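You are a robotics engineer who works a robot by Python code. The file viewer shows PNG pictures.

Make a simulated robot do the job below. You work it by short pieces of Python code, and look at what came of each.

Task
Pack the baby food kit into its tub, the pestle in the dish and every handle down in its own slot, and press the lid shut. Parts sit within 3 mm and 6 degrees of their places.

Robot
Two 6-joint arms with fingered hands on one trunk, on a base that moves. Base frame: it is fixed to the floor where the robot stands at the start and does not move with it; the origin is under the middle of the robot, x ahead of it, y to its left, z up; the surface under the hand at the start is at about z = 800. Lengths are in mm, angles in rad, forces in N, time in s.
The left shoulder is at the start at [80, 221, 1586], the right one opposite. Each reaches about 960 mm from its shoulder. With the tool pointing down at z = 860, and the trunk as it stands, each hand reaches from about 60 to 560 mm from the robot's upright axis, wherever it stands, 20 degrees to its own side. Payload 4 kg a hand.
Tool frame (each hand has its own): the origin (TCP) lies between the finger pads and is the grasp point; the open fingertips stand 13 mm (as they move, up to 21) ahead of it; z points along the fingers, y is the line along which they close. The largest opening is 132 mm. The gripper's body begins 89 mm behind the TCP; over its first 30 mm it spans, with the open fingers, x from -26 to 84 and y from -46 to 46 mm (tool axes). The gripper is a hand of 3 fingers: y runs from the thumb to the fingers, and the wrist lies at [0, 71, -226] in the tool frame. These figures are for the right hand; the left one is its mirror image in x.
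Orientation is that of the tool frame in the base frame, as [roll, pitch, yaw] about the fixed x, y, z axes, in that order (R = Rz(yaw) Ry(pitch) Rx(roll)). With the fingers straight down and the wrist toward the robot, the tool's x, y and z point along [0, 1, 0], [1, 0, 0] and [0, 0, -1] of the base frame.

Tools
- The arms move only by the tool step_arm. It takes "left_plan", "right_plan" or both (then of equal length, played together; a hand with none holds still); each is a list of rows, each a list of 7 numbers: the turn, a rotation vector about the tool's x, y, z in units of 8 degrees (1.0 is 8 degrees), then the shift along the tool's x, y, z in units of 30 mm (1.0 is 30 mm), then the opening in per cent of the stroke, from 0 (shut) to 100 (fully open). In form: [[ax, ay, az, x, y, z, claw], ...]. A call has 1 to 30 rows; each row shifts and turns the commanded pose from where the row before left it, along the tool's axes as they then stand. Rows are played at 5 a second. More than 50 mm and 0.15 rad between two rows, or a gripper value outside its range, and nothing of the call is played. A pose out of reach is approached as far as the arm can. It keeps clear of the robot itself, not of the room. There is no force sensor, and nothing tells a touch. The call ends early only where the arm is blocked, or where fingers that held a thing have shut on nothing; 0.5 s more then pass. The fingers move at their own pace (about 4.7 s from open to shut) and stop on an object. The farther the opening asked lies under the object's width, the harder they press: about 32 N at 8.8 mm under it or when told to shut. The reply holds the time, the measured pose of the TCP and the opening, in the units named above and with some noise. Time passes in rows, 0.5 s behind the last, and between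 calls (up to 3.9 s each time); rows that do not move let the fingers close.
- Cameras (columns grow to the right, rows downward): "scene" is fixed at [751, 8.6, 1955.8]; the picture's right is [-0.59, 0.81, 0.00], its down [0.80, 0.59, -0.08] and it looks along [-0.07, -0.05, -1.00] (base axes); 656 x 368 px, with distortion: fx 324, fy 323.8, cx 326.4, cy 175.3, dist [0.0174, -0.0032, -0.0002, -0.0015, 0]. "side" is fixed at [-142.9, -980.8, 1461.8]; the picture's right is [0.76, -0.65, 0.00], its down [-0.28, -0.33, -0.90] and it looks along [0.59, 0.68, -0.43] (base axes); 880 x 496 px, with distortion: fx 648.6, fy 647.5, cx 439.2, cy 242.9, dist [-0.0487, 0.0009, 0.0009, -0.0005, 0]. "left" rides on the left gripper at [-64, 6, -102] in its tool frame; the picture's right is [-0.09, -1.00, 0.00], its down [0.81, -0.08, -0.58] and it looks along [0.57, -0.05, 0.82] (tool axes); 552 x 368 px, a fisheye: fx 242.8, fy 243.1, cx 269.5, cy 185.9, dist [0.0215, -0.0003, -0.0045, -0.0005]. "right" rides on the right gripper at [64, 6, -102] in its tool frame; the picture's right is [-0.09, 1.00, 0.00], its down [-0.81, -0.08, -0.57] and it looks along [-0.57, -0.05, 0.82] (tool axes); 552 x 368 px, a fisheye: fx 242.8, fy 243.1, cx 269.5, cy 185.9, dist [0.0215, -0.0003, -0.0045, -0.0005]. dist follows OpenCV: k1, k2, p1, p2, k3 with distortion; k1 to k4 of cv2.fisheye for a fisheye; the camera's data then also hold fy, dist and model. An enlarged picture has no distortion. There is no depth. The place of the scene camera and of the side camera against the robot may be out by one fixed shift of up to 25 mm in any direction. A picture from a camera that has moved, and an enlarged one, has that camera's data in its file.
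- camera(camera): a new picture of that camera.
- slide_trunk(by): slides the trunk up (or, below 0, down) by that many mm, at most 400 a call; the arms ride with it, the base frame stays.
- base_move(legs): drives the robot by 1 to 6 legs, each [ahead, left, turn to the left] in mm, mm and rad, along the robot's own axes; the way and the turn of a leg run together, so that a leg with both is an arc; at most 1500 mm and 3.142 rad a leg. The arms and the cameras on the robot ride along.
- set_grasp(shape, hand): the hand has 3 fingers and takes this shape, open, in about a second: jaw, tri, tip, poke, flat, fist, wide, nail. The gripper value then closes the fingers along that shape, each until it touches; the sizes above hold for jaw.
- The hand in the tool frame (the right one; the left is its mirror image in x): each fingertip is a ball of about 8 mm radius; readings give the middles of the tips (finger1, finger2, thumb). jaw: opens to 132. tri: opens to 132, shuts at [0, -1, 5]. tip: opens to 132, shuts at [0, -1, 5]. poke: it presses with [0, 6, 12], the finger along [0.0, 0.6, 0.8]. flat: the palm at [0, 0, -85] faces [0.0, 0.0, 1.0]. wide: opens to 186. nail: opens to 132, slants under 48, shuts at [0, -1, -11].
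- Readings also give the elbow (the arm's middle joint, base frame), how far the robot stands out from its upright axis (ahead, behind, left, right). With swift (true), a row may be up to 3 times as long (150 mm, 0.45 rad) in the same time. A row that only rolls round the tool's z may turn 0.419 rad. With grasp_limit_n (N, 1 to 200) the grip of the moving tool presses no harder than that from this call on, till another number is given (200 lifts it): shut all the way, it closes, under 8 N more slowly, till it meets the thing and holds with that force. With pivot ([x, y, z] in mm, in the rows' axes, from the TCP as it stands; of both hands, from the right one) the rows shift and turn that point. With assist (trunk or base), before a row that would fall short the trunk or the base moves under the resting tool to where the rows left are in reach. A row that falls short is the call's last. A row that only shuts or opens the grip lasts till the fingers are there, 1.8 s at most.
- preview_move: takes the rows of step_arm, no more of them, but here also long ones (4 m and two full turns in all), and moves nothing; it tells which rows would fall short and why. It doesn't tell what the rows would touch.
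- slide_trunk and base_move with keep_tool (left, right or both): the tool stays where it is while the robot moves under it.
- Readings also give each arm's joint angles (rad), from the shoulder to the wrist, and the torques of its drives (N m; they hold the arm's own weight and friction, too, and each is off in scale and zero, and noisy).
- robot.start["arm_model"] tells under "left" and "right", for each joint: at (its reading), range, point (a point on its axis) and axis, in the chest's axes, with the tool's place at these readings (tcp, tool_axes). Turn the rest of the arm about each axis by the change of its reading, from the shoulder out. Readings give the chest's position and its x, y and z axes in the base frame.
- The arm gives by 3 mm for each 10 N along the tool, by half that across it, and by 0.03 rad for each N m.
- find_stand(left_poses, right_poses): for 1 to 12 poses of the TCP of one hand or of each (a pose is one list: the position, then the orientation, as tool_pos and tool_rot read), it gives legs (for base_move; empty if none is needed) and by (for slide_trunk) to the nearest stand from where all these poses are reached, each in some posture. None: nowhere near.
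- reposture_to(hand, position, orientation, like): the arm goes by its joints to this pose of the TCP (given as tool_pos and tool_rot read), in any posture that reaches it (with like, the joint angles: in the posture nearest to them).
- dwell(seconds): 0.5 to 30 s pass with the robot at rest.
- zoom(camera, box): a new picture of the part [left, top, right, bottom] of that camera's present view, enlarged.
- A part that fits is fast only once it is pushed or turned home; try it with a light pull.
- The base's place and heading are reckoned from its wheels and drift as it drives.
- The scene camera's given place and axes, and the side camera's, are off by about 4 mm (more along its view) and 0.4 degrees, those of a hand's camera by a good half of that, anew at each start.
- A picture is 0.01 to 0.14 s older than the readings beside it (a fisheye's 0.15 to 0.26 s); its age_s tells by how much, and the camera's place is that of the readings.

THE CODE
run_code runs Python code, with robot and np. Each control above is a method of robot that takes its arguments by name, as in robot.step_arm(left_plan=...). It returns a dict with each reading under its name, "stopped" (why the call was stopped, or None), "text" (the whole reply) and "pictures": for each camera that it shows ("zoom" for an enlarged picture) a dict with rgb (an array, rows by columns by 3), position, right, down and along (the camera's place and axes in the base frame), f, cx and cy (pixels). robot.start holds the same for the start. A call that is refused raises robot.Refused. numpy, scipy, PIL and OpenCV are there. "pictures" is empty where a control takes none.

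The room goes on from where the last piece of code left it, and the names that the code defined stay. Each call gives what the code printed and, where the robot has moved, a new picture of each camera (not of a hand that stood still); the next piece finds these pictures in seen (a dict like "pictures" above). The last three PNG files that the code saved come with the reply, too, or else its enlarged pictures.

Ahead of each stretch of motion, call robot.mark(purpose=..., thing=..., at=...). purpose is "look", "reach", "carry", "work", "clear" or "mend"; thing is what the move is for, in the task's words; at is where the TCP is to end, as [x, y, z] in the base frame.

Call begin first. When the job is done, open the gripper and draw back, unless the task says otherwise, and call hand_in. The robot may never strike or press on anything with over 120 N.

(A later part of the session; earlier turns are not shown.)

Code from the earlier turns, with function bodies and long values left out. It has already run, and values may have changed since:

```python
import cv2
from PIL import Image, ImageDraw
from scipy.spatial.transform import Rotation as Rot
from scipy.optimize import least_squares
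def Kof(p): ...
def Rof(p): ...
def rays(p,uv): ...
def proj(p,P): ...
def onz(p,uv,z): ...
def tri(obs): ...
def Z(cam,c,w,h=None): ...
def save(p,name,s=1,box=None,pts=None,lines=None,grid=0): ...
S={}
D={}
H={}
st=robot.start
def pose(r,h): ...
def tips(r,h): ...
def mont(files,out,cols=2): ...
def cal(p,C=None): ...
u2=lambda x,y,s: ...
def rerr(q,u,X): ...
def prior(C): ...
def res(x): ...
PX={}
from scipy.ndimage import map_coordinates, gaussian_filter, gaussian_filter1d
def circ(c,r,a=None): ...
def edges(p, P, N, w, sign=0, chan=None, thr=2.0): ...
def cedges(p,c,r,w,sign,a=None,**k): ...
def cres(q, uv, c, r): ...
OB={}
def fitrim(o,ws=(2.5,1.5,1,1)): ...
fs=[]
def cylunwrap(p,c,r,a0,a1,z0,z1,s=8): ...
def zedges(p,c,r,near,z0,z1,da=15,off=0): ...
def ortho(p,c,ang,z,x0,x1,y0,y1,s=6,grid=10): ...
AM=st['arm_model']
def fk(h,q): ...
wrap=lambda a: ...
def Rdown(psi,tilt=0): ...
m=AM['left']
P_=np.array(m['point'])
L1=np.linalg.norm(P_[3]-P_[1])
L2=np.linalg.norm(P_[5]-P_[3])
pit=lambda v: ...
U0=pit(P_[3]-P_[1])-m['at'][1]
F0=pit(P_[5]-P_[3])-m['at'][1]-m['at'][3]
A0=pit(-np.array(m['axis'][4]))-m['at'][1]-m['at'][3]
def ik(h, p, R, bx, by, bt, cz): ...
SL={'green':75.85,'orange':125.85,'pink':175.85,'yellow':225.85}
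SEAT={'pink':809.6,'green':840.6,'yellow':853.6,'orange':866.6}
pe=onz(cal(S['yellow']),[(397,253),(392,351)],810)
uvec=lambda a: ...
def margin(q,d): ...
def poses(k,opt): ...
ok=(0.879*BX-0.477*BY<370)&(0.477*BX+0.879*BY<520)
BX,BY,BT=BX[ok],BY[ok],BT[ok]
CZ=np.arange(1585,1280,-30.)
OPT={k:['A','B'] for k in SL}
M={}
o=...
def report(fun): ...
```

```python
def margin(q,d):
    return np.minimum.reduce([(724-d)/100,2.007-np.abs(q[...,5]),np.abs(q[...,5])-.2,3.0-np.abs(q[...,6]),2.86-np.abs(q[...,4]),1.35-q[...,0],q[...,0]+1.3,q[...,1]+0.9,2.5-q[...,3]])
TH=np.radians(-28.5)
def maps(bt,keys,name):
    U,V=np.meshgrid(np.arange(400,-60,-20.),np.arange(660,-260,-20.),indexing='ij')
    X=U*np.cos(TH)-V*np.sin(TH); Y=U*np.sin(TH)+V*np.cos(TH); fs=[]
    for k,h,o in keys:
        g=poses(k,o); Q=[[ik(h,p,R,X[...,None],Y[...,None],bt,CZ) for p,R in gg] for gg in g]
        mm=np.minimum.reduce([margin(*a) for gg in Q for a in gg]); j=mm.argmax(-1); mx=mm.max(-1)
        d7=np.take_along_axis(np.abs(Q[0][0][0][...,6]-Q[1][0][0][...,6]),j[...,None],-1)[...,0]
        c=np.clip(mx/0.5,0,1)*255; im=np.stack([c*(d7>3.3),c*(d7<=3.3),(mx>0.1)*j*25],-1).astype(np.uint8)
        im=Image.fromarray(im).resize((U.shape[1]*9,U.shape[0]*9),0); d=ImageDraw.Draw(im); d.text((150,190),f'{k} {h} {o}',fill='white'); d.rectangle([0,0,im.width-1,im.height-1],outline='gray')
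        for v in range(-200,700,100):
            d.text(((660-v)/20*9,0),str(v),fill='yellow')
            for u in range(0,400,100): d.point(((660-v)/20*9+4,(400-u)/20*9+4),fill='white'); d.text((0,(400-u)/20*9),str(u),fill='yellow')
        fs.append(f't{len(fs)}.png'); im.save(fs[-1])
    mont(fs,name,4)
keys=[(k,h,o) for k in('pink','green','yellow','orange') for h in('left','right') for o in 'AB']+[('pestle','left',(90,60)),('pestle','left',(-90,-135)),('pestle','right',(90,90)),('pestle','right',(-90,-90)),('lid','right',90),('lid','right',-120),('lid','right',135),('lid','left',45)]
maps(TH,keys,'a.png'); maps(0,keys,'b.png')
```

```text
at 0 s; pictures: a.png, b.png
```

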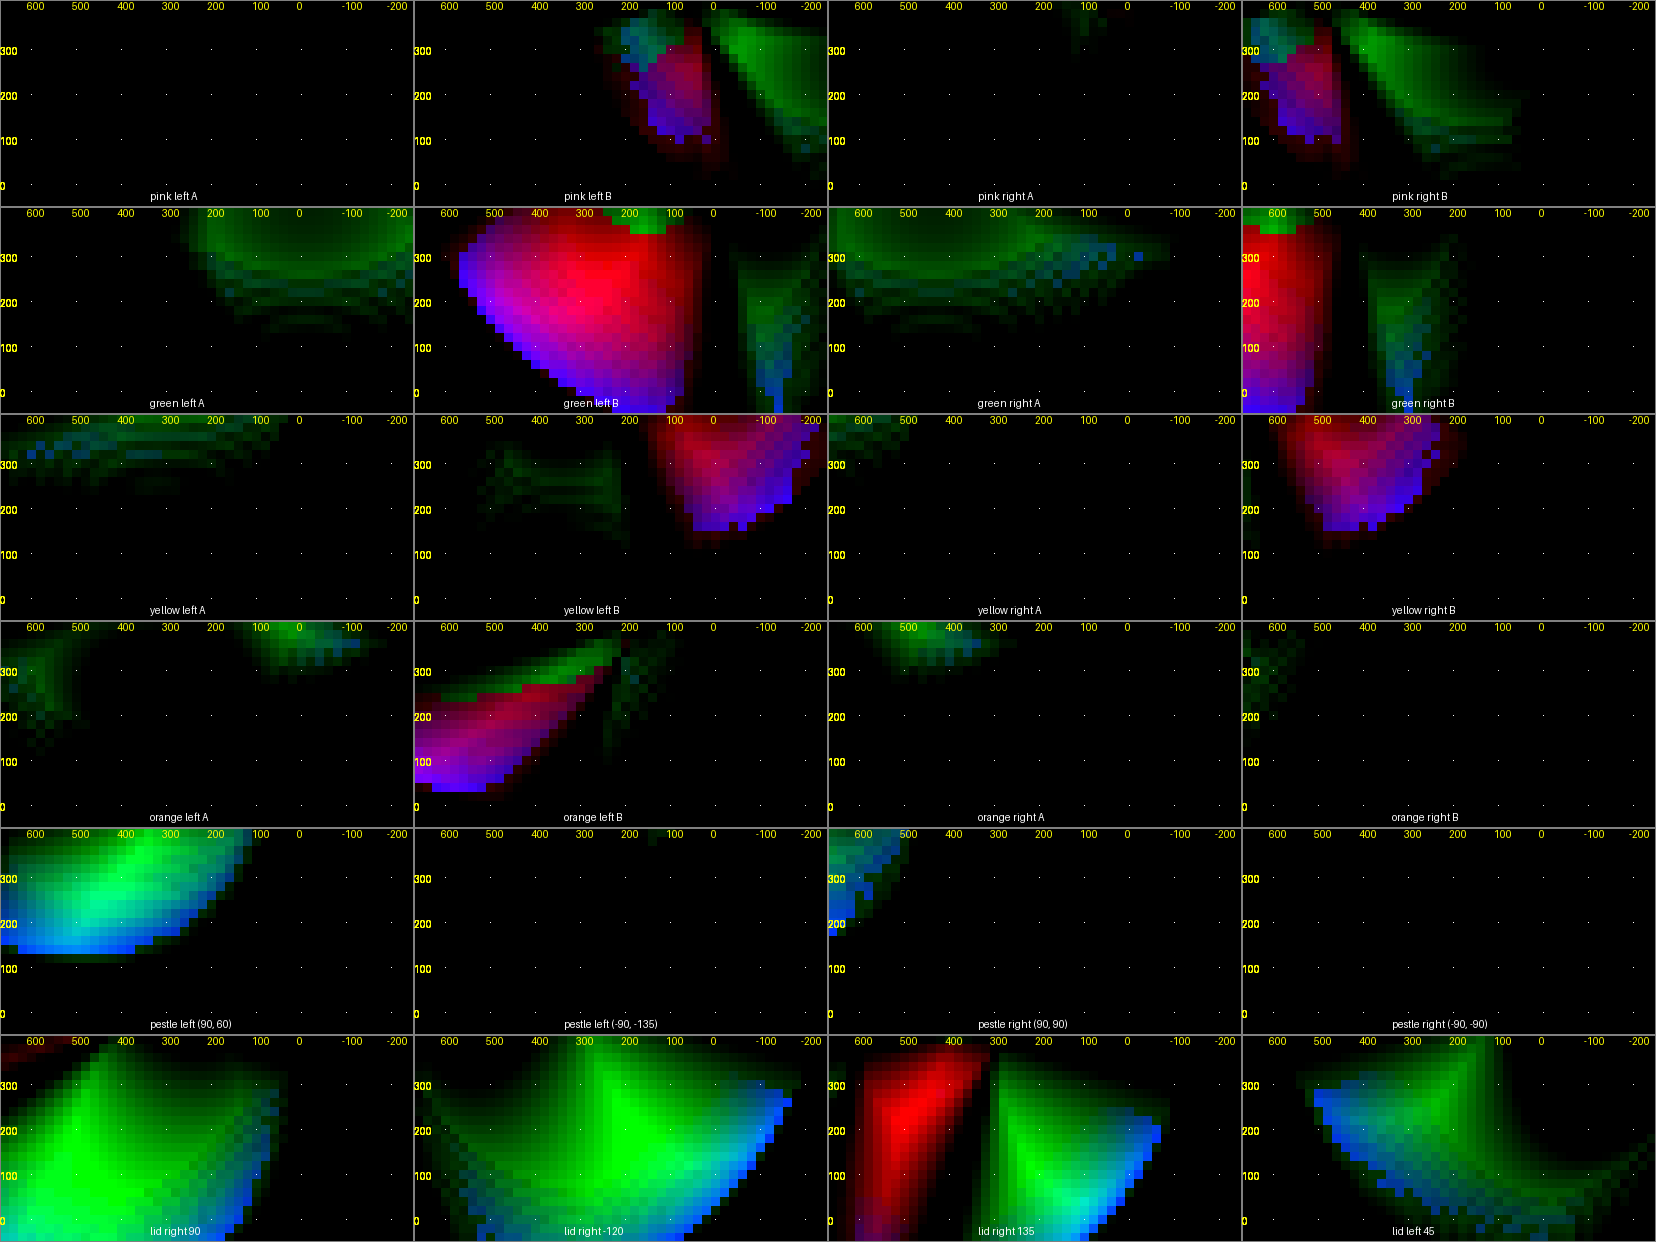

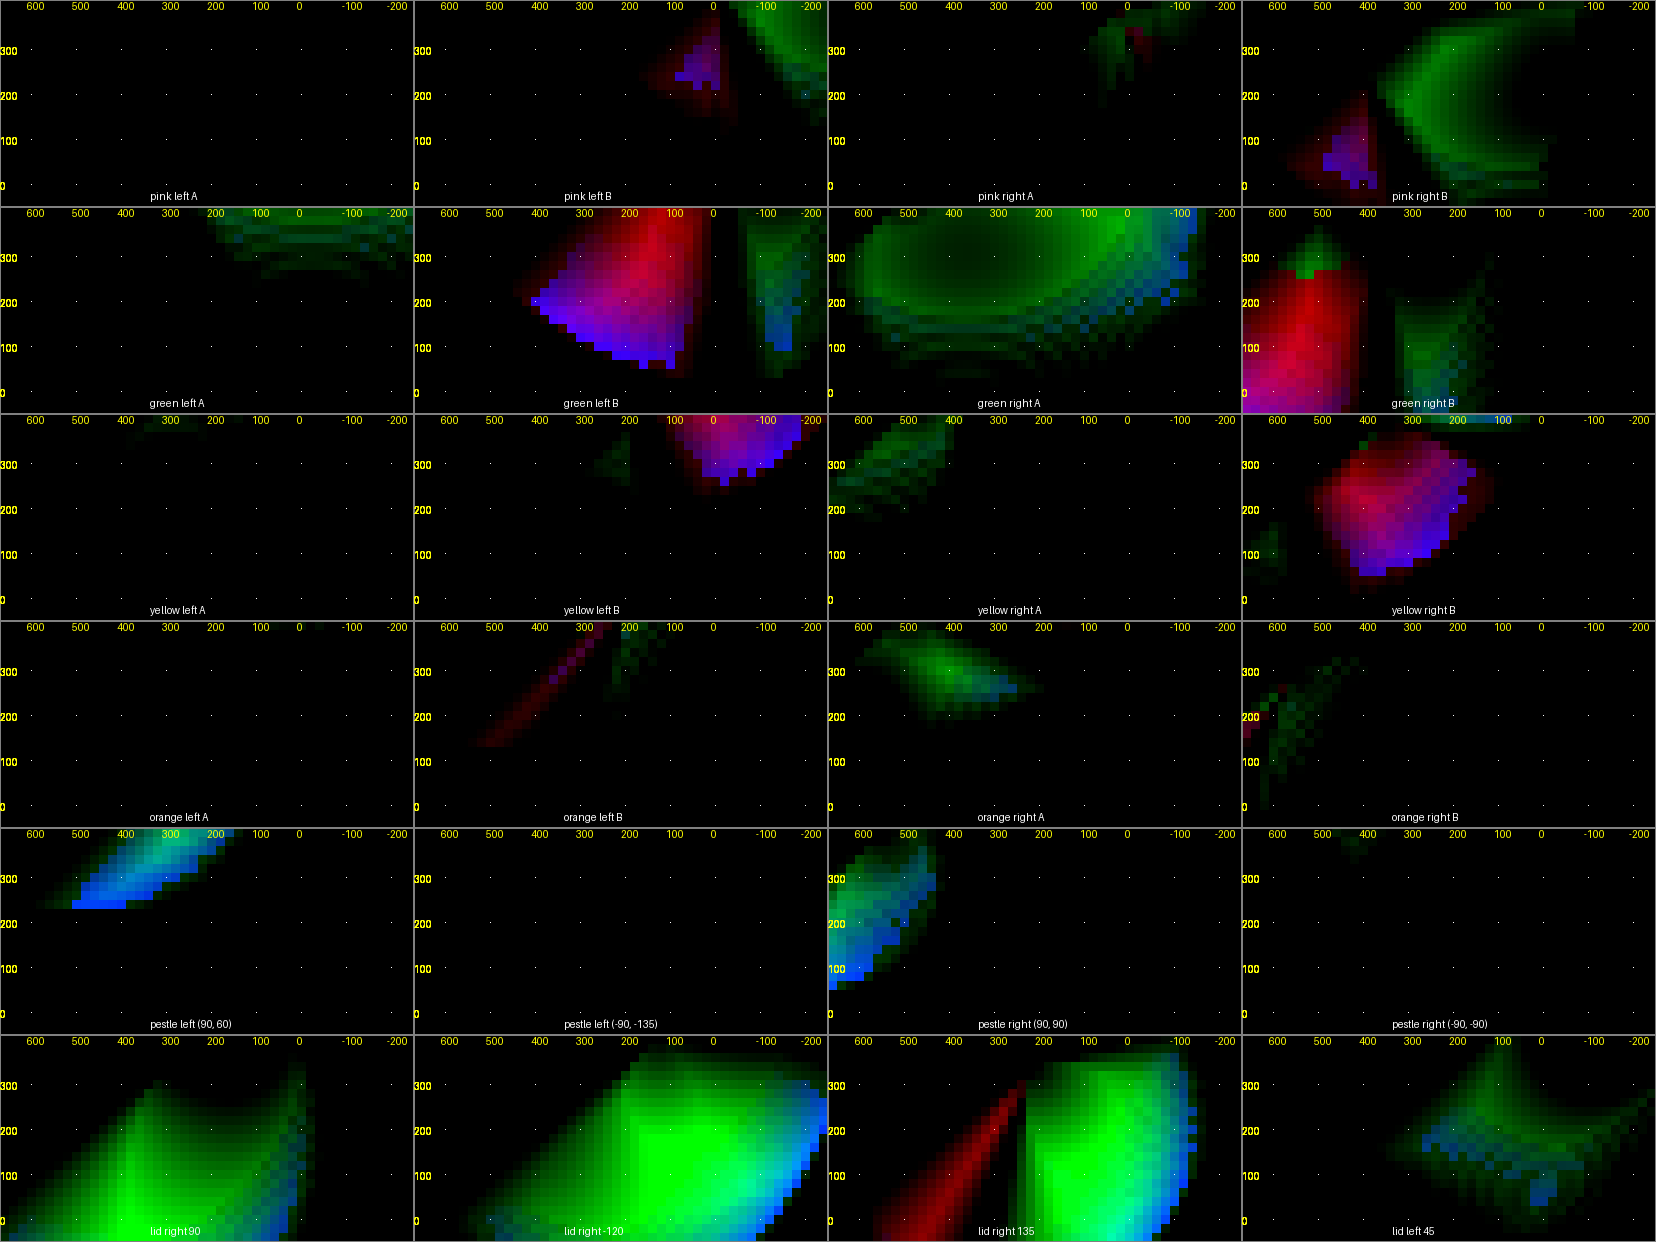

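```python
def margin2(q,d):
    return np.minimum.reduce([(724-d)/100,2.007-np.abs(q[...,5]),np.abs(q[...,5])-.2,3.0-np.abs(q[...,6]),2.86-np.abs(q[...,4]),q[...,1]+0.9,2.5-q[...,3]])
CZ=np.arange(1585,1280,-15.)
def maps2(keys,name):
    U,V=np.meshgrid(np.arange(560,0,-20.),np.arange(800,-260,-20.),indexing='ij')
    X=U*np.cos(TH)-V*np.sin(TH); Y=U*np.sin(TH)+V*np.cos(TH); fs=[]
    for k,o in keys:
      for nm,gg in zip(('pick','place'),poses(k,o)):
        Q=[ik('left',p,R,X[...,None]-82.6,Y[...,None]-221,0,CZ) for p,R in gg]
        mm=np.minimum.reduce([margin2(*a) for a in Q]); j=mm.argmax(-1); mx=mm.max(-1)
        s7=np.take_along_axis(Q[0][0][...,6],j[...,None],-1)[...,0]
        c=np.ceil(np.clip(mx/0.4,0,1)*8)/8*255; im=np.stack([c*(s7>0),c*(s7<=0),(mx>0.15)*160],-1).astype(np.uint8)
        im=Image.fromarray(im).resize((U.shape[1]*8,U.shape[0]*8),0); d=ImageDraw.Draw(im); d.text((150,210),f'{k} {nm} {o}',fill='white'); d.rectangle([0,0,im.width-1,im.height-1],outline='gray')
        for v in range(-200,800,100):
            d.text(((800-v)/20*8,0),str(v),fill='yellow')
            for u in range(100,600,100): d.point(((800-v)/20*8+4,(560-u)/20*8+4),fill='white'); d.text((0,(560-u)/20*8),str(u),fill='yellow')
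        fs.append(f't{len(fs)}.png'); im.save(fs[-1])
    mont(fs,name,4)
maps2([(k,o) for k in('pink','green','yellow','orange') for o in 'AB']+[('pestle',(90,60)),('pestle',(-90,-170))],'a.png')
```

```text
at 0 s; pictures: a.png
```

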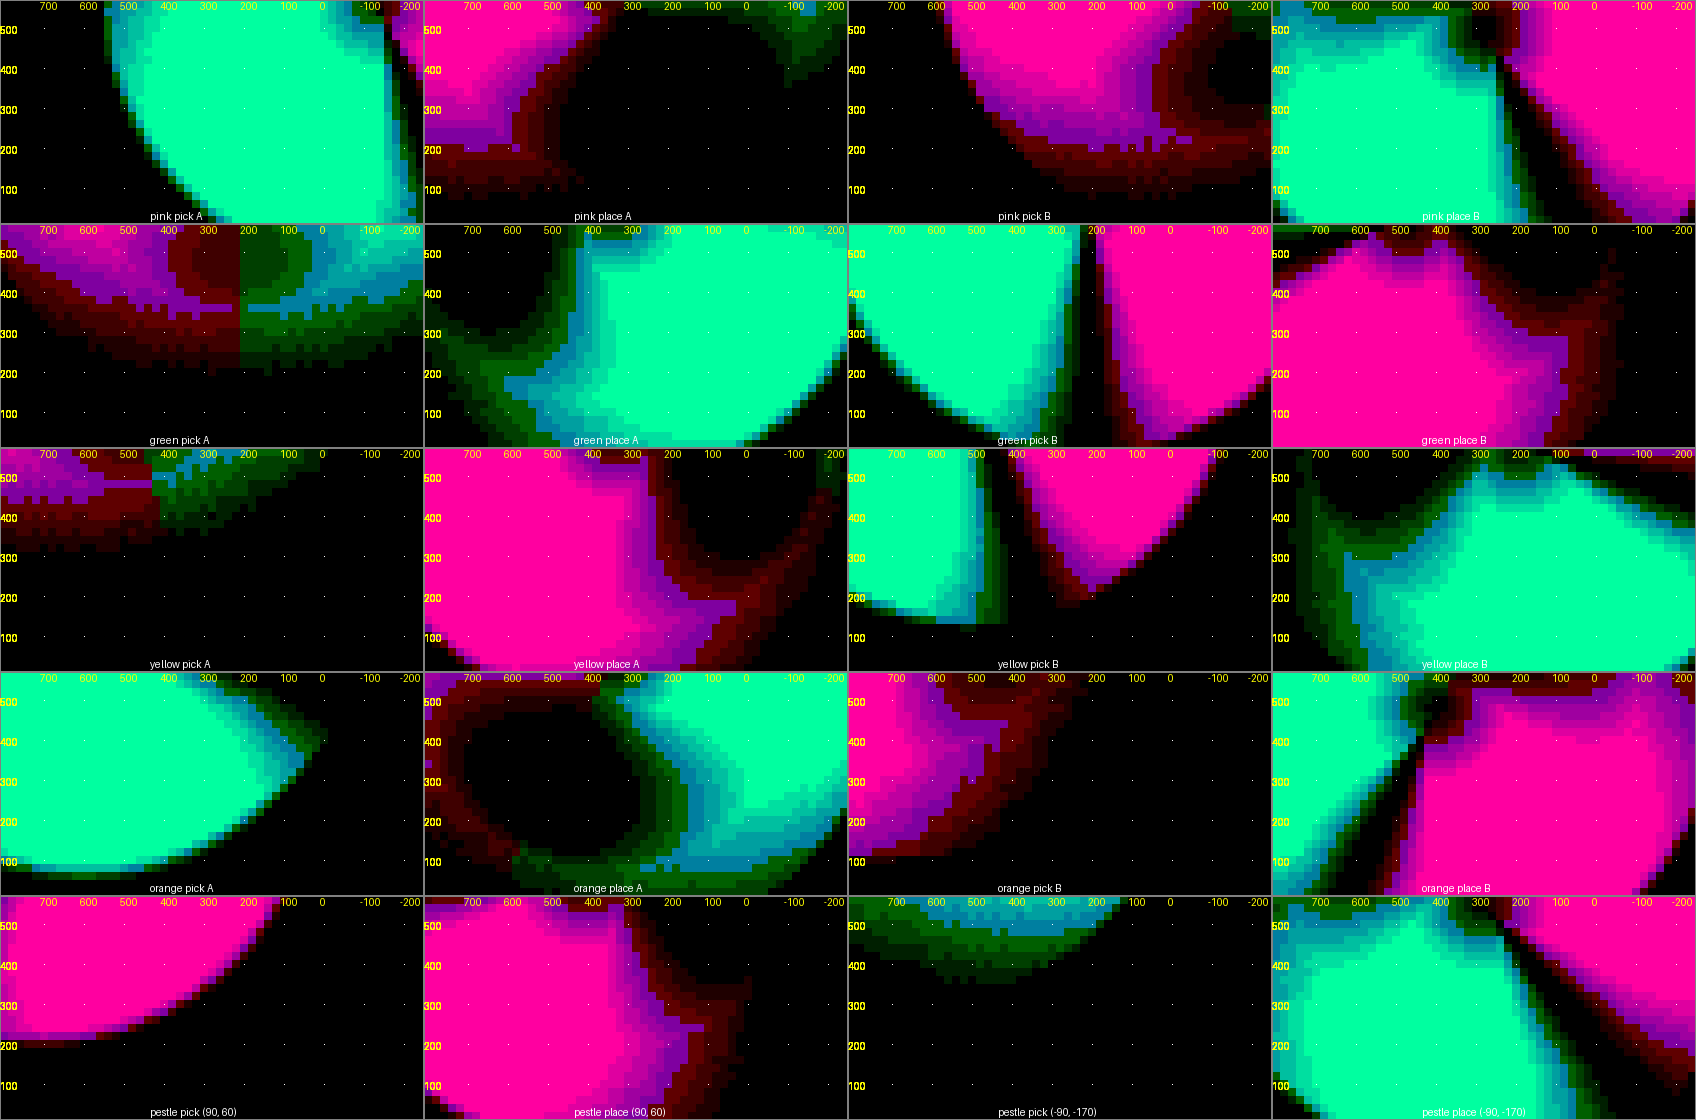

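```python
from scipy.interpolate import PchipInterpolator
cur=st
def state(r,h):
    p,R=pose(r,h); psi=np.arctan2(-R[0,0],R[1,0]); e=Rot.from_matrix(Rdown(psi).T@R).as_rotvec()
    return np.r_[p,np.degrees(psi-e[2]),np.degrees(e[:2]),r[h+'_gripper_width']]
def PR(s): return np.array(s[:3],float),Rdown(np.radians(s[3]))@Rot.from_rotvec(np.radians([s[4],s[5],0])).as_matrix()
CMD={h:state(st,h) for h in('left','right')}
for h in CMD: CMD[h][6]=132
def spline(W,vl=36,va=7.6):
    W=np.array(W,float); d=np.maximum(np.linalg.norm(np.diff(W[:,:3],axis=0),axis=1)/vl,np.linalg.norm(np.diff(W[:,3:6],axis=0),axis=1)/va)+1e-6
    t=np.r_[0,np.cumsum(d)]; f=PchipInterpolator(t,W); X=f(np.linspace(0,t[-1],800))
    d=np.maximum(np.linalg.norm(np.diff(X[:,:3],axis=0),axis=1)/vl,np.linalg.norm(np.diff(X[:,3:6],axis=0),axis=1)/va)+1e-9
    return np.r_[0,np.cumsum(d)],X
def prof(n):
    i=np.arange(n); return np.minimum(1,np.minimum((i+1)/3,(n-i)/3))
def need(W,**k):
    L=spline(W,**k)[0][-1]; n=1
    while prof(n).sum()<L: n+=1
    return n
def sample(W,n=None,**k):
    s,X=spline(W,**k); n=n or need(W,**k); u=np.r_[0,np.cumsum(prof(n))]; u*=s[-1]/u[-1]
    return np.array([np.interp(u,s,X[:,j]) for j in range(7)]).T
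def torows(X):
    rows=[]
    for a,b in zip(X[:-1],X[1:]):
        p0,R0=PR(a); p1,R1=PR(b)
        rows.append([float(v) for v in np.r_[np.degrees(Rot.from_matrix(R0.T@R1).as_rotvec())/8,R0.T@(p1-p0)/30,np.clip(b[6]/1.32,0,100)]])
    return rows
def check(h,X,base=None,cz=None):
    b=base if base is not None else cur['robot x, y, heading']; cz=cz or cur['chest position'][2]
    Q=[ik(h,*PR(s),b[0],b[1],b[2],cz-6) for s in X]
    return np.array([np.r_[q,d] for q,d in Q])
def plan(left=None,right=None,n=None,**k):
    Ws={h:[CMD[h]]+list(w) for h,w in(('left',left),('right',right)) if w is not None}
    n=n or max(need(W,**k) for W in Ws.values())
    return {h:sample(W,n,**k) for h,W in Ws.items()}
def prev(Pn,show=True):
    for h,X in Pn.items():
        Q=check(h,X); print(h,len(X)-1,'rows\n min',Q.min(0),'\n max',Q.max(0),'\n step',np.abs(np.diff(Q,axis=0)).max(0))
    n=len(X)-1; ii=np.unique(np.round(np.linspace(0,n,min(n,30)+1)).astype(int))
    print(robot.preview_move(**{h+'_plan':torows(X[ii]) for h,X in Pn.items()})['text'])
def go(Pn,**kw):
    global cur
    n=len(next(iter(Pn.values())))-1
    for i in range(0,n,30):
        cur=robot.step_arm(**{h+'_plan':torows(X[i:i+31]) for h,X in Pn.items()},**kw)
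        for h,X in Pn.items(): CMD[h]=X[min(i+30,n)].copy()
        if cur['stopped']: print('STOPPED',cur['text']); break
    for h in Pn: info(h)
    return cur
def info(h):
    s=state(cur,h); e=s-CMD[h]; e[3]=(e[3]+180)%360-180
    print(h,'at',s,'err',e[:6],'\n tips',cur[h+'_fingertips'],'q',cur[h+'_joint angles'],'tq',cur[h+'_joint torques'],'chest',cur['chest position'])
o=OB['pink']; gp=o['c']+60.8*uvec(o['a']); ps=np.degrees(o['a']); print(gp,ps,CMD)
Pn=plan(right=[[560,-355,930,-6,4,0,70],[gp[0],gp[1],862,ps,0,0,64]])
prev(Pn); print(check('right',Pn['right']))
```

```text
[ 500.47 -395.81  830.87] -8.799999999999999 {'left': array([629.9 , 259.6 , 984.  ,   0.01,   0.09,  -0.  , 132.  ]), 'right': array([ 643.8 , -283.2 , 1026.4 ,    0.07,    0.15,   -0.  ,  132.  ])}
right 9 rows
 min [  0.1    0.63   0.     0.21  -0.13  -2.02  -0.18 716.69] 
 max [  0.36   0.92   0.     0.43  -0.07  -1.7   -0.1  723.63] 
 step [0.04 0.1  0.   0.14 0.01 0.07 0.02 2.35]
right hand would fall short: row 5 (row 5: the arm is stretched; short by 35.0 mm and 0.017 rad; another posture of the arm reaches the last pose; with assist the robot looks for a place from which the rows are in reach)
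right fingertips at the last pose, as now bent (base frame): [[573.0, -395.0, 859.0], [570.0, -419.0, 859.0], [424.0, -384.0, 859.0]]
[[  0.1    0.89   0.     0.43  -0.07  -2.02  -0.11 716.69]
 [  0.11   0.89   0.     0.39  -0.07  -2.    -0.1  717.97]
 [  0.13   0.9    0.     0.32  -0.07  -1.96  -0.11 719.94]
 [  0.17   0.92   0.     0.21  -0.08  -1.88  -0.11 721.72]
 [  0.21   0.88   0.     0.21  -0.09  -1.85  -0.11 722.71]
 [  0.24   0.84   0.     0.21  -0.1   -1.82  -0.12 723.61]
 [  0.28   0.8    0.     0.21  -0.11  -1.77  -0.14 723.63]
 [  0.32   0.76   0.     0.21  -0.12  -1.7   -0.15 721.28]
 [  0.35   0.66   0.     0.35  -0.13  -1.72  -0.17 719.19]
 [  0.36   0.63   0.     0.39  -0.13  -1.71  -0.18 718.17]]
at 0 s; pictures: scene, side
```

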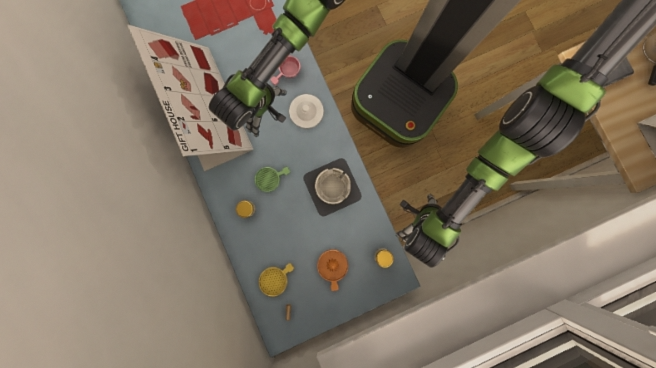

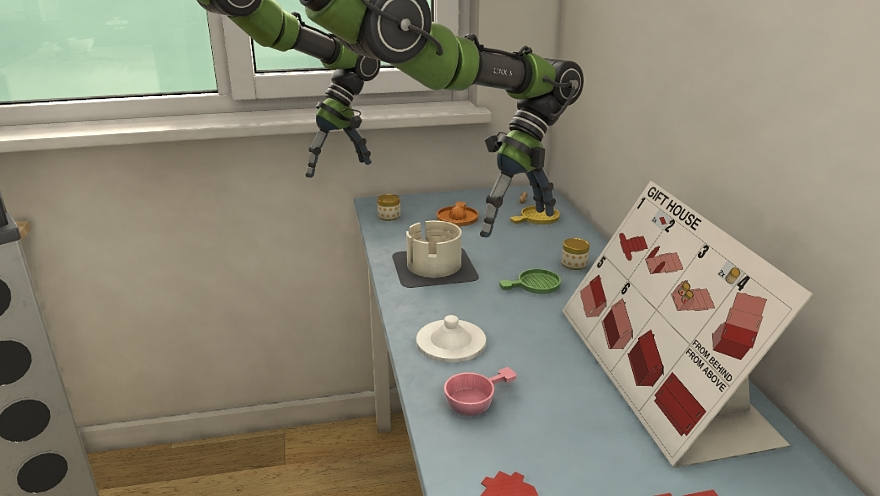

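```python
uv2xy=lambda U,V:(U*np.cos(TH)-V*np.sin(TH),U*np.sin(TH)+V*np.cos(TH))
G=[]
for k,h,o,sg in[('pink','right','B',1),('pestle','left',(90,70),1),('green','right','B',1),('yellow','left','B',-1),('orange','left','B',1),('lid','right',120,1)]:
    for nm,g in zip(('pick','place'),poses(k,o)): G.append((k+' '+nm,h,g,sg*(1 if h=='left' else -1)))
def gm(g,x,y,t,cz):
    Q=[ik(g[1],p,R,x,y,t,cz-6) for p,R in g[2]]
    return np.minimum.reduce([np.minimum.reduce([margin2(q,d),1.45-q[...,0],q[...,6]*g[3]+1.0]) for q,d in Q])
U,V,T=[a.ravel() for a in np.meshgrid(np.arange(100,340,10.),np.arange(100,460,10.),np.radians(np.arange(-60,1,3.)),indexing='ij')]
X,Y=uv2xy(U,V)
MM=np.array([gm(g,X[:,None],Y[:,None],T[:,None],CZ[None]) for g in G])
print([g[0] for g in G])
for nm,sel in(('all',range(12)),('no orange place',range(9)),('no orange',range(8)),('orange,lid',range(8,12)),('orange place,lid',range(9,12))):
    A=MM[list(sel)]; print(nm)
    tot=A.max(2).min(0)
    for i in np.argsort(-tot)[:3]: print('  var',U[i],V[i],round(np.degrees(T[i])),A[:,i].max(1),CZ[A[:,i].argmax(1)])
    tot=A.min(0)
    for i in np.argsort(-tot.max(1))[:3]: j=tot[i].argmax(); print('  fix',U[i],V[i],round(np.degrees(T[i])),CZ[j],A[:,i,j])
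```

```text
['pink pick', 'pink place', 'pestle pick', 'pestle place', 'green pick', 'green place', 'yellow pick', 'yellow place', 'orange pick', 'orange place', 'lid pick', 'lid place']
all
  var 180.0 240.0 -33 [0.14 0.36 0.38 0.67 0.47 0.1  0.12 0.2  0.1  0.12 0.66 0.57] [1585. 1585. 1285. 1585. 1525. 1525. 1525. 1585. 1480. 1585. 1585. 1585.]
  var 140.0 260.0 -39 [0.1  0.19 0.25 0.68 0.37 0.09 0.13 0.22 0.09 0.1  0.7  0.64] [1540. 1585. 1285. 1585. 1495. 1480. 1510. 1585. 1465. 1585. 1555. 1570.]
  var 200.0 230.0 -27 [0.1  0.47 0.36 0.67 0.53 0.09 0.12 0.2  0.09 0.13 0.56 0.5 ] [1585. 1585. 1285. 1585. 1525. 1555. 1525. 1585. 1480. 1585. 1585. 1585.]
  fix 240.0 250.0 -48 1525.0 [-0.05  0.29 -0.05  0.42  0.47  0.1  -0.05 -0.06  0.01 -0.    0.63  0.43]
  fix 230.0 260.0 -51 1525.0 [-0.02  0.23 -0.05  0.42  0.42  0.06 -0.04 -0.06  0.01 -0.02  0.67  0.47]
  fix 210.0 280.0 -57 1525.0 [ 0.08  0.1  -0.06  0.43  0.19 -0.04 -0.03 -0.06  0.01 -0.04  0.6   0.54]
no orange place
  var 180.0 320.0 -30 [0.23 0.16 0.54 0.78 0.3  0.18 0.31 0.17 0.16] [1585. 1585. 1285. 1570. 1570. 1585. 1480. 1585. 1495.]
  var 180.0 310.0 -30 [0.21 0.19 0.51 0.79 0.32 0.19 0.29 0.17 0.16] [1585. 1585. 1285. 1585. 1555. 1585. 1495. 1585. 1495.]
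  var 190.0 310.0 -30 [0.2  0.22 0.6  0.79 0.33 0.17 0.3  0.16 0.16] [1585. 1585. 1285. 1585. 1555. 1585. 1495. 1585. 1510.]
  fix 310.0 410.0 -30 1585.0 [ 0.32  0.27  0.03  0.52 -0.    0.03  0.39 -0.    0.29]
  fix 300.0 410.0 -33 1585.0 [ 0.31  0.17  0.04  0.52  0.01  0.05  0.38 -0.01  0.28]
  fix 320.0 400.0 -27 1585.0 [ 0.32  0.24  0.02  0.53  0.05 -0.01  0.38 -0.    0.28]
no orange
  var 170.0 310.0 -27 [0.22 0.18 0.33 0.77 0.31 0.18 0.29 0.2 ] [1585. 1585. 1285. 1585. 1555. 1585. 1465. 1585.]
  var 170.0 300.0 -27 [0.2  0.21 0.3  0.78 0.34 0.18 0.27 0.21] [1585. 1585. 1285. 1585. 1555. 1585. 1465. 1585.]
  var 180.0 310.0 -30 [0.21 0.19 0.51 0.79 0.32 0.19 0.29 0.17] [1585. 1585. 1285. 1585. 1555. 1585. 1495. 1585.]
  fix 310.0 410.0 -30 1585.0 [ 0.32  0.27  0.03  0.52 -0.    0.03  0.39 -0.  ]
  fix 300.0 410.0 -33 1585.0 [ 0.31  0.17  0.04  0.52  0.01  0.05  0.38 -0.01]
  fix 320.0 400.0 -27 1585.0 [ 0.32  0.24  0.02  0.53  0.05 -0.01  0.38 -0.  ]
orange,lid
  var 220.0 250.0 -51 [0.14 0.18 0.73 0.62] [1555. 1585. 1540. 1585.]
  var 260.0 220.0 -39 [0.14 0.18 0.55 0.47] [1555. 1585. 1585. 1585.]
  var 210.0 260.0 -54 [0.14 0.19 0.7  0.63] [1555. 1585. 1555. 1570.]
  fix 220.0 250.0 -51 1555.0 [0.14 0.16 0.73 0.55]
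  fix 260.0 220.0 -39 1555.0 [0.14 0.16 0.53 0.41]
  fix 210.0 260.0 -54 1555.0 [0.14 0.16 0.7  0.59]
orange place,lid
  var 100.0 130.0 -6 [0.56 0.67 0.54] [1585. 1585. 1585.]
  var 100.0 140.0 -6 [0.53 0.66 0.54] [1585. 1585. 1585.]
  var 110.0 140.0 -9 [0.53 0.67 0.54] [1585. 1585. 1585.]
  fix 100.0 130.0 -6 1585.0 [0.56 0.67 0.54]
  fix 100.0 140.0 -6 1585.0 [0.53 0.66 0.54]
  fix 110.0 140.0 -9 1585.0 [0.53 0.67 0.54]
at 0 s; pictures: none, as the robot has not moved
```

```python
B1=np.r_[uv2xy(183,243),np.radians(-33)]; B0=np.array(st['robot x, y, heading'])
R2=lambda a:np.array([[np.cos(a),-np.sin(a)],[np.sin(a),np.cos(a)]])
dth=B1[2]-B0[2]; leg=np.r_[R2(-B0[2]-dth/2)@(B1[:2]-B0[:2])/np.sinc(dth/2/np.pi),dth]; print(B1,leg)
pre=B0[:2]+R2(-dth)@(gp[:2]-B1[:2]); print(pre)
Pn=plan(right=[[555,-300,960,12,-7,0,64],[pre[0],pre[1],875,ps-np.degrees(dth),0,0,64]],vl=24)
prev(Pn); print(check('right',Pn['right']))
tp=lambda p,R:[float(v) for v in np.r_[p,Rot.from_matrix(R).as_euler('xyz')]]
def rel(p,R):
    Rz=Rot.from_euler('z',-dth).as_matrix(); return np.r_[B0[:2]+R2(-dth)@(p[:2]-B1[:2]),p[2]],Rz@R
for g in G:
    r=robot.find_stand(**{g[1]+'_poses':[tp(*rel(p,R)) for p,R in g[2]]}); print(g[0],r['text'][:150])
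```

```text
[276.77 126.23  -0.58] [235.63 203.81  -0.58]
[ 469.98 -315.47]
right 12 rows
 min [  0.1    0.27   0.     0.43  -0.37  -2.11  -0.58 644.8 ] 
 max [  0.15   0.89   0.     1.14  -0.07  -1.89  -0.11 716.69] 
 step [ 0.01  0.11  0.    0.17  0.03  0.05  0.06 17.58]
right hand would fall short: row 1, 2, 3, 4, 5, 6, 7, 8 (row 1: joint 5 at its end (1 is at the shoulder); short by 6.0 mm and 0.017 rad; another posture of the arm reaches the last pose; with assist the robot looks for a place from which the rows are in reach)
right fingertips at the last pose, as now bent (base frame): [[531.0, -274.0, 872.0], [540.0, -296.0, 872.0], [400.0, -346.0, 872.0]]
[[  0.1    0.89   0.     0.43  -0.07  -2.02  -0.11 716.69]
 [  0.1    0.81   0.     0.57  -0.08  -2.07  -0.13 709.25]
 [  0.11   0.71   0.     0.75  -0.1   -2.1   -0.17 695.53]
 [  0.11   0.59   0.     0.91  -0.13  -2.11  -0.23 677.95]
 [  0.12   0.51   0.     1.01  -0.16  -2.1   -0.29 664.1 ]
 [  0.13   0.44   0.     1.08  -0.19  -2.08  -0.35 654.04]
 [  0.14   0.39   0.     1.12  -0.21  -2.05  -0.4  647.77]
 [  0.14   0.34   0.     1.14  -0.24  -2.02  -0.45 644.8 ]
 [  0.15   0.31   0.     1.14  -0.27  -1.99  -0.49 644.84]
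 [  0.15   0.29   0.     1.12  -0.3   -1.96  -0.53 647.85]
 [  0.15   0.27   0.     1.08  -0.34  -1.93  -0.56 653.8 ]
 [  0.15   0.27   0.     1.05  -0.36  -1.9   -0.57 659.41]
 [  0.14   0.27   0.     1.02  -0.37  -1.89  -0.58 662.72]]
pink pick legs: [[225.0, 0.0, 0.0]]
by: 0.0
pink place legs: []
by: -100.0
pestle pick legs: [[150.0, 0.0, 0.0]]
by: -300.0
pestle place legs: []
by: -100.0
green pick legs: []
by: -200.0
green place legs: [[150.0, 225.0, 0.0]]
by: 0.0
yellow pick legs: []
by: -300.0
yellow place legs: [[75.0, -75.0, 0.0]]
by: 0.0
orange pick legs: [[150.0, 225.0, 0.0]]
by: -100.0
orange place legs: []
by: 0.0
lid pick legs: []
by: 0.0
lid place legs: []
by: -100.0
at 0 s; pictures: scene, side
```

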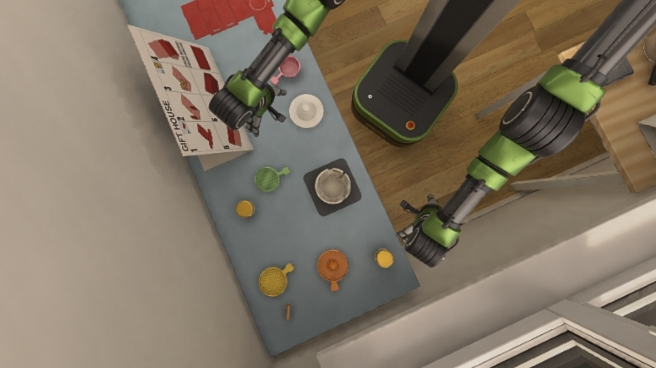

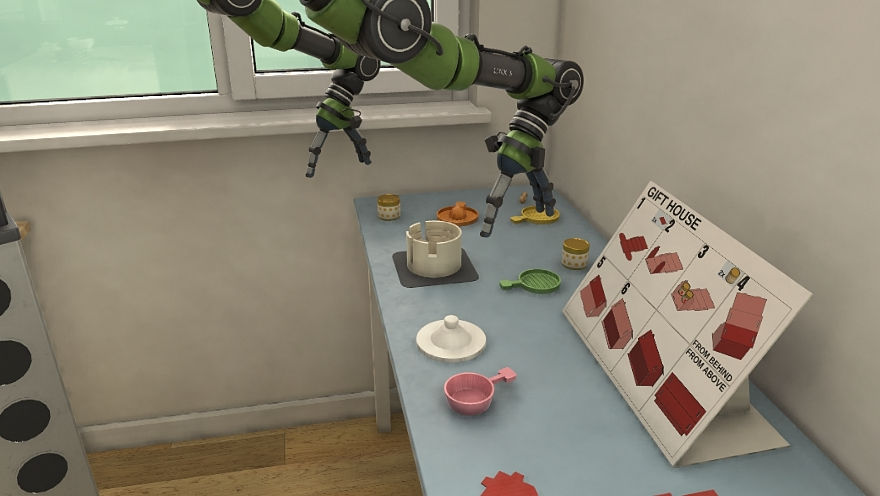

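```python
import re
def short(h,X):
    t=robot.preview_move(**{h+'_plan':torows(X)})['text']; return t.split('\n')[0]
def probe(h,W,nfine=14):
    X=[CMD[h]]
    for w in W[:-1]:
        a=X[-1]; X+=[a+(np.array(w)-a)*t for t in np.linspace(0,1,7)[1:]]
    a=X[-1]; X+=[a+(np.array(W[-1])-a)*t for t in np.linspace(0,1,nfine+1)[1:]]
    X=np.array(X); t=short(h,X); Q=check(h,X); print(t)
    mm=re.search(r'row (\d+)',t)
    if mm: i=int(mm.group(1)); print(Q[i-1],Q[i],X[i])
    else: print(Q[-1])
probe('right',[[600,-300,960,25,-16,0,64],[470,-315,870,25,0,0,64],[470,-315,926,25,0,0,64]])
probe('right',[[600,-300,960,25,-16,0,64],[560,-221,930,150,0,0,64],[560,-221,930,178,0,0,64]])
probe('right',[[600,-300,960,25,-16,0,64],[560,-221,880,90,0,0,64],[700,-221,880,90,0,0,64]])
probe('right',[[600,-300,960,25,-16,0,64],[400,-21,930,150,0,0,64],[100,200,930,200,0,0,64]])
```

```text
right hand would fall short: row 1, 2, 17, 18, 19, 20, 21, 22, 23, 24, 25, 26 (row 1: joint 5 at its end (1 is at the shoulder); short by 7.0 mm and 0.052 rad; no clear posture reaches the last pose from here; it does with the base 71.0 mm ahead and 71.0 to the left; it does with the tool turned by [0.244, -0.087, 0.0] rad about the base axes; with assist the robot looks for a place from which the rows are in reach)
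[  0.1    0.89   0.     0.43  -0.07  -2.02  -0.11 716.69] [  0.1    0.76   0.     0.64  -0.12  -2.05  -0.19 704.3 ] [ 636.5  -286.   1015.33    4.22   -2.54   -0.    120.67]
right hand would fall short: row 1, 2, 3 (row 1: joint 5 at its end (1 is at the shoulder); short by 7.0 mm and 0.052 rad; no clear posture reaches the last pose from here; it does with the base 71.0 mm ahead and 71.0 to the left; it does with the tool turned by [-0.017, -0.262, 0.0] rad about the base axes; with assist the robot looks for a place from which the rows are in reach)
[  0.1    0.89   0.     0.43  -0.07  -2.02  -0.11 716.69] [  0.1    0.76   0.     0.64  -0.12  -2.05  -0.19 704.3 ] [ 636.5  -286.   1015.33    4.22   -2.54   -0.    120.67]
right hand would fall short: row 1, 2, 3, 19, 20, 21, 22, 23, 24, 25, 26 (row 1: joint 5 at its end (1 is at the shoulder); short by 7.0 mm and 0.052 rad; the last pose is in reach with the trunk moved by -250.0 mm; with assist the robot looks for a place from which the rows are in reach)
[  0.1    0.89   0.     0.43  -0.07  -2.02  -0.11 716.69] [  0.1    0.76   0.     0.64  -0.12  -2.05  -0.19 704.3 ] [ 636.5  -286.   1015.33    4.22   -2.54   -0.    120.67]
right hand would fall short: row 1, 2, 3 (row 1: joint 5 at its end (1 is at the shoulder); short by 7.0 mm and 0.052 rad; another posture of the arm reaches the last pose; with assist the robot looks for a place from which the rows are in reach)
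[  0.1    0.89   0.     0.43  -0.07  -2.02  -0.11 716.69] [  0.1    0.76   0.     0.64  -0.12  -2.05  -0.19 704.3 ] [ 636.5  -286.   1015.33    4.22   -2.54   -0.    120.67]
at 0 s; pictures: scene, side
```

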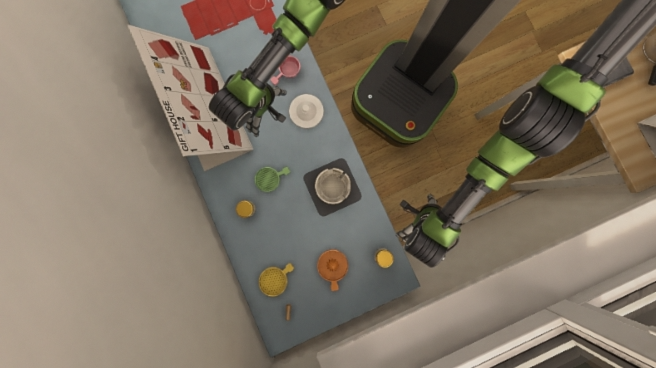

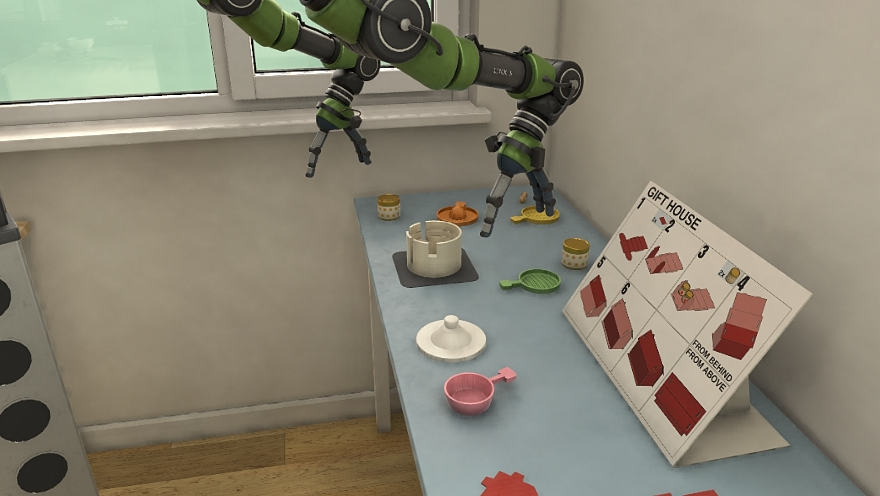

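```python
def probe(h,W,nfine=14):
    X=[CMD[h],CMD[h]+[0,0,-25,0,-8,0,0]]
    for w in W[:-1]:
        a=X[-1]; X+=[a+(np.array(w)-a)*t for t in np.linspace(0,1,7)[1:]]
    a=X[-1]; X+=[a+(np.array(W[-1])-a)*t for t in np.linspace(0,1,nfine+1)[1:]]
    X=np.array(X); t=short(h,X); Q=check(h,X); print(t[:260])
    mm=re.search(r'row (\d+)',t)
    if mm: i=int(mm.group(1)); print(Q[i-1],Q[i],X[i])
    else: print(Q[-1])
probe('right',[[600,-300,950,25,-16,0,64],[470,-315,870,25,0,0,64],[470,-315,926,25,0,0,64]])
probe('right',[[600,-300,950,25,-16,0,64],[560,-221,930,150,0,0,64],[560,-221,930,178,0,0,64]])
probe('right',[[600,-300,950,25,-16,0,64],[560,-221,880,90,0,0,64],[700,-221,880,90,0,0,64]])
probe('right',[[600,-300,950,25,-16,0,64],[400,-21,930,150,0,0,64],[100,200,930,200,0,0,64]])
probe('right',[[600,-300,950,25,-16,0,64],[560,-221,930,150,0,0,64],[560,-221,930,206,0,0,64]])
```

```text
right hand would fall short: row 26, 27 (row 26: joint 5 at its end (1 is at the shoulder); short by 4.0 mm and 0.0 rad; no clear posture reaches the last pose from here; it does with the base 71.0 mm ahead and 71.0 to the left; it does with the tool turned by
[  0.14   0.23   0.     1.22  -0.4   -2.03  -0.65 632.03] [  0.14   0.23   0.     1.23  -0.4   -2.04  -0.65 629.28] [ 470. -315.  922.   25.    0.    0.   64.]
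every row is in reach
[ -0.     0.08   0.     1.44  -0.04  -0.83  -3.08 588.82]
right hand would fall short: row 20, 21, 22, 23, 24, 25, 26, 27 (row 20: the arm is stretched; short by 11.0 mm and 0.0 rad; the last pose is in reach with the trunk moved by -250.0 mm; with assist the robot looks for a place from which the rows are in reach)
[ -0.13   0.75   0.     0.21  -0.75  -1.2   -1.07 721.45] [ -0.13   0.76   0.     0.21  -0.75  -1.2   -1.08 728.96] [ 630. -221.  880.   90.    0.    0.   64.]
every row is in reach
[ -1.68   0.05   0.     1.47  -0.69  -1.39  -1.72 582.7 ]
right hand would fall short: row 21, 22, 23, 24, 25, 26, 27 (row 21: joint 6 at its end (1 is at the shoulder); short by 2.0 mm and 0.105 rad; another posture of the arm reaches the last pose; with assist the robot looks for a place from which the rows are in 
[ -0.     0.08   0.     1.44  -0.04  -0.83  -3.08 588.82] [  0.01   0.08   0.     1.44   0.03  -0.83   3.09 588.81] [ 560. -221.  930.  182.    0.    0.   64.]
at 0 s; pictures: scene, side
```

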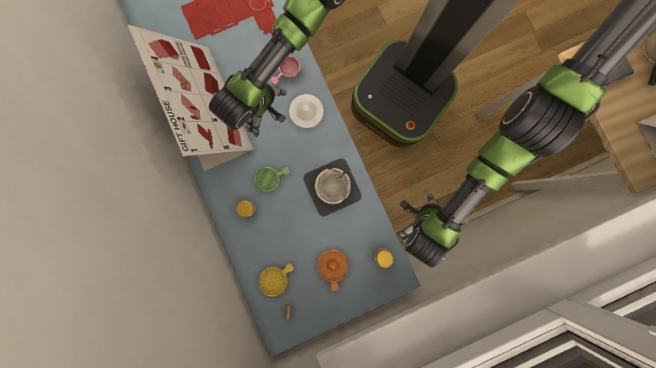

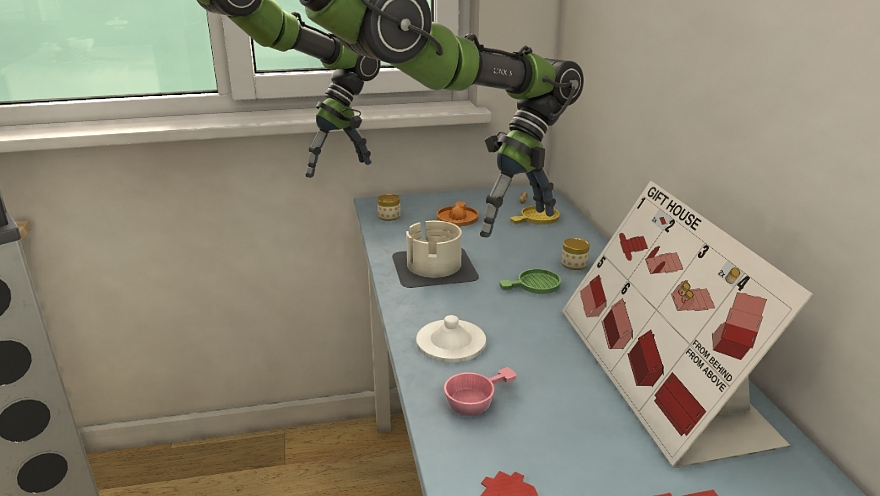

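```python
Pn=plan(right=[[632,-286,995,4,-7,0,64],[555,-300,935,14,-7,0,64],[pre[0],pre[1],880,ps-np.degrees(dth),0,0,64]],vl=26)
prev(Pn)
if 'every row' in short('right',Pn['right']):
    robot.mark(purpose='reach',thing='dish',at=[float(gp[0]),float(gp[1]),838])
    go(Pn); print(cur['text'])
```

```text
right 12 rows
 min [  0.1    0.27   0.     0.43  -0.37  -2.04  -0.58 656.92] 
 max [  0.15   0.89   0.     1.06  -0.07  -1.91  -0.11 716.69] 
 step [ 0.01  0.11  0.    0.17  0.04  0.03  0.06 13.03]
every row is in reach
right fingertips at the last pose, as now bent (base frame): [[531.0, -274.0, 877.0], [540.0, -296.0, 877.0], [400.0, -346.0, 877.0]]
right at [ 469.9  -315.9   879.8    24.25    0.03   -0.     64.3 ] err [-0.08 -0.43 -0.2  -0.12  0.03 -0.  ] 
 tips [[12.1, 39.8, 4.9], [-10.8, 40.2, 4.3], [-0.1, -41.1, 4.1]] q [0.145, 0.267, 0.0, 1.038, -0.372, -1.897, -0.579] tq [-1.96, 11.56, 0.69, 5.68, -0.37, -0.63, 0.09] chest [5.1, 0.6, 1584.7]
time_s: 3.0
left_tool_pos: [629.3, 260.7, 986.0]
left_tool_rot: [-3.14, 0.0, 1.571]
left_gripper_width: 131.8
left_shape: jaw
left_fingertips: [[-12.2, 74.2, 4.8], [13.0, 74.6, 4.0], [-0.8, -74.8, 4.2]]
left_joint angles: [0.065, 0.923, 0.0, 0.22, -0.044, -1.838, -0.061]
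left_joint torques: [1.11, 20.48, 0.99, 4.95, 0.11, -0.39, -0.02]
left_elbow: [402.0, 239.9, 1388.4]
right_tool_pos: [469.9, -315.9, 879.8]
right_tool_rot: [-3.141, 0.0, 1.994]
right_gripper_width: 64.3
right_shape: jaw
right_fingertips: [[12.1, 39.8, 4.9], [-10.8, 40.2, 4.3], [-0.1, -41.1, 4.1]]
right_joint angles: [0.145, 0.267, 0.0, 1.038, -0.372, -1.897, -0.579]
right_joint torques: [-1.96, 11.56, 0.69, 5.68, -0.37, -0.63, 0.09]
right_elbow: [216.8, -239.1, 1231.1]
right joints allow a turn about the tool's z of: [3.665, -2.269]
trunk travel left (down, up): [-838.0, 2.0]
robot x, y, heading: [-2.9, -0.9, 0.003]
stands out: [756.0, 290.0, 302.0, 356.0]
chest position: [5.1, 0.6, 1584.7]
chest axes: [[1.0, 0.0, -0.0032], [0.0, 1.0, 0.0001], [0.0032, -0.0001, 1.0]]
at 3 s; pictures: scene, right, side
```

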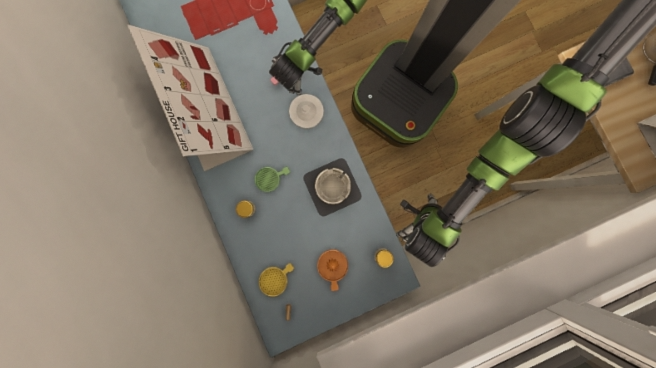

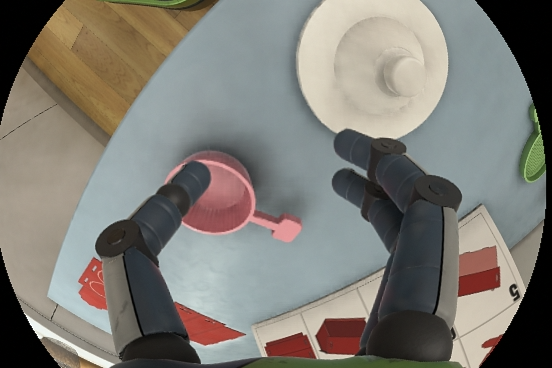

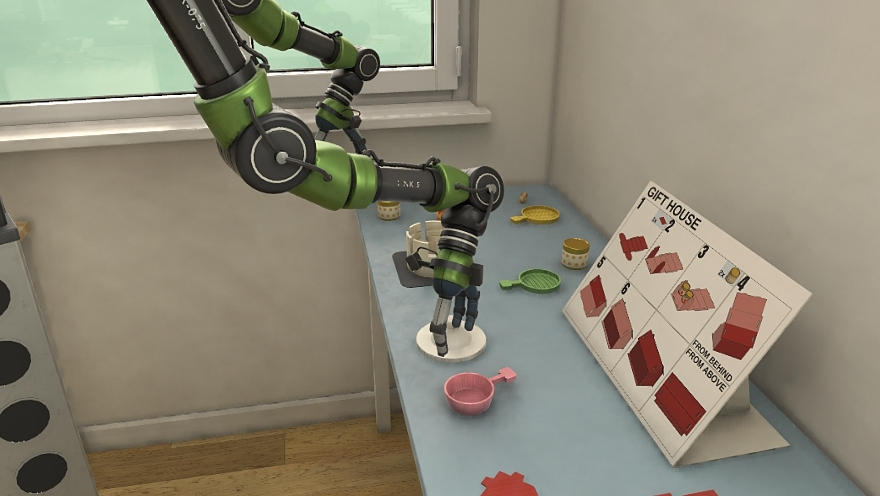

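```python
def ZP(cam,P,w,h=None):
    p=robot.camera(camera=cam)['pictures'][cam] if cam in('left','right') else st['pictures'][cam]
    p['cam']=cam; c=proj(cal(p),P)[0]; H_,W_=p['rgb'].shape[:2]
    h=h or (w if cam in('left','right') else w*H_/W_)
    c=[np.clip(c[0],w/2,W_-w/2),np.clip(c[1],h/2,H_-h/2)]
    z=Z(cam,c,w,h); z['cam']=cam; return z
r1=cur
D['rh1']=ZP('side',pose(cur,'right')[0]+[0,0,40],147)
D['y1']=ZP('side',[1110,70,810],147)
H['pink1']=ZP('right',OB['pink']['c']+[20,0,0],170)
H['lid1']=ZP('right',[532,-242,812],190)
H['tips1']=ZP('right',pose(cur,'right')[0],260)
S['lid1']=ZP('scene',[532,-242,812],109)
q=cal(D['rh1'])
def ball(q,X,r=8):
    v=X-q['position']; v/=np.linalg.norm(v); a=np.cross(v,[0,1,0.1]); a/=np.linalg.norm(a); b=np.cross(v,a); t=np.linspace(0,2*np.pi,61)[:,None]
    return X+r*(np.cos(t)*a+np.sin(t)*b)
save(D['rh1'],'a.png',2,box=(200,0,700,497),lines=[proj(q,ball(q,X)) for X in tips(cur,'right')],grid=20)
o=OB['pink']; q=cal(H['pink1'])
save(H['pink1'],'t0.png',1.5,lines=[proj(q,circ(o['c'],o['ro'])),proj(q,circ(o['c'],o['ri']))],pts=proj(q,PX['pinktab']),grid=50)
save(H['lid1'],'t1.png',1.5,grid=50)
q=cal(H['tips1']); save(H['tips1'],'t2.png',1.5,lines=[proj(q,ball(q,X)) for X in tips(cur,'right')],grid=50)
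save(D['y1'],'t3.png',2.4,box=(270,80,610,400),grid=20)
mont([f't{n}.png' for n in range(4)],'b.png')
```

```text
at 3 s; pictures: a.png, b.png
```

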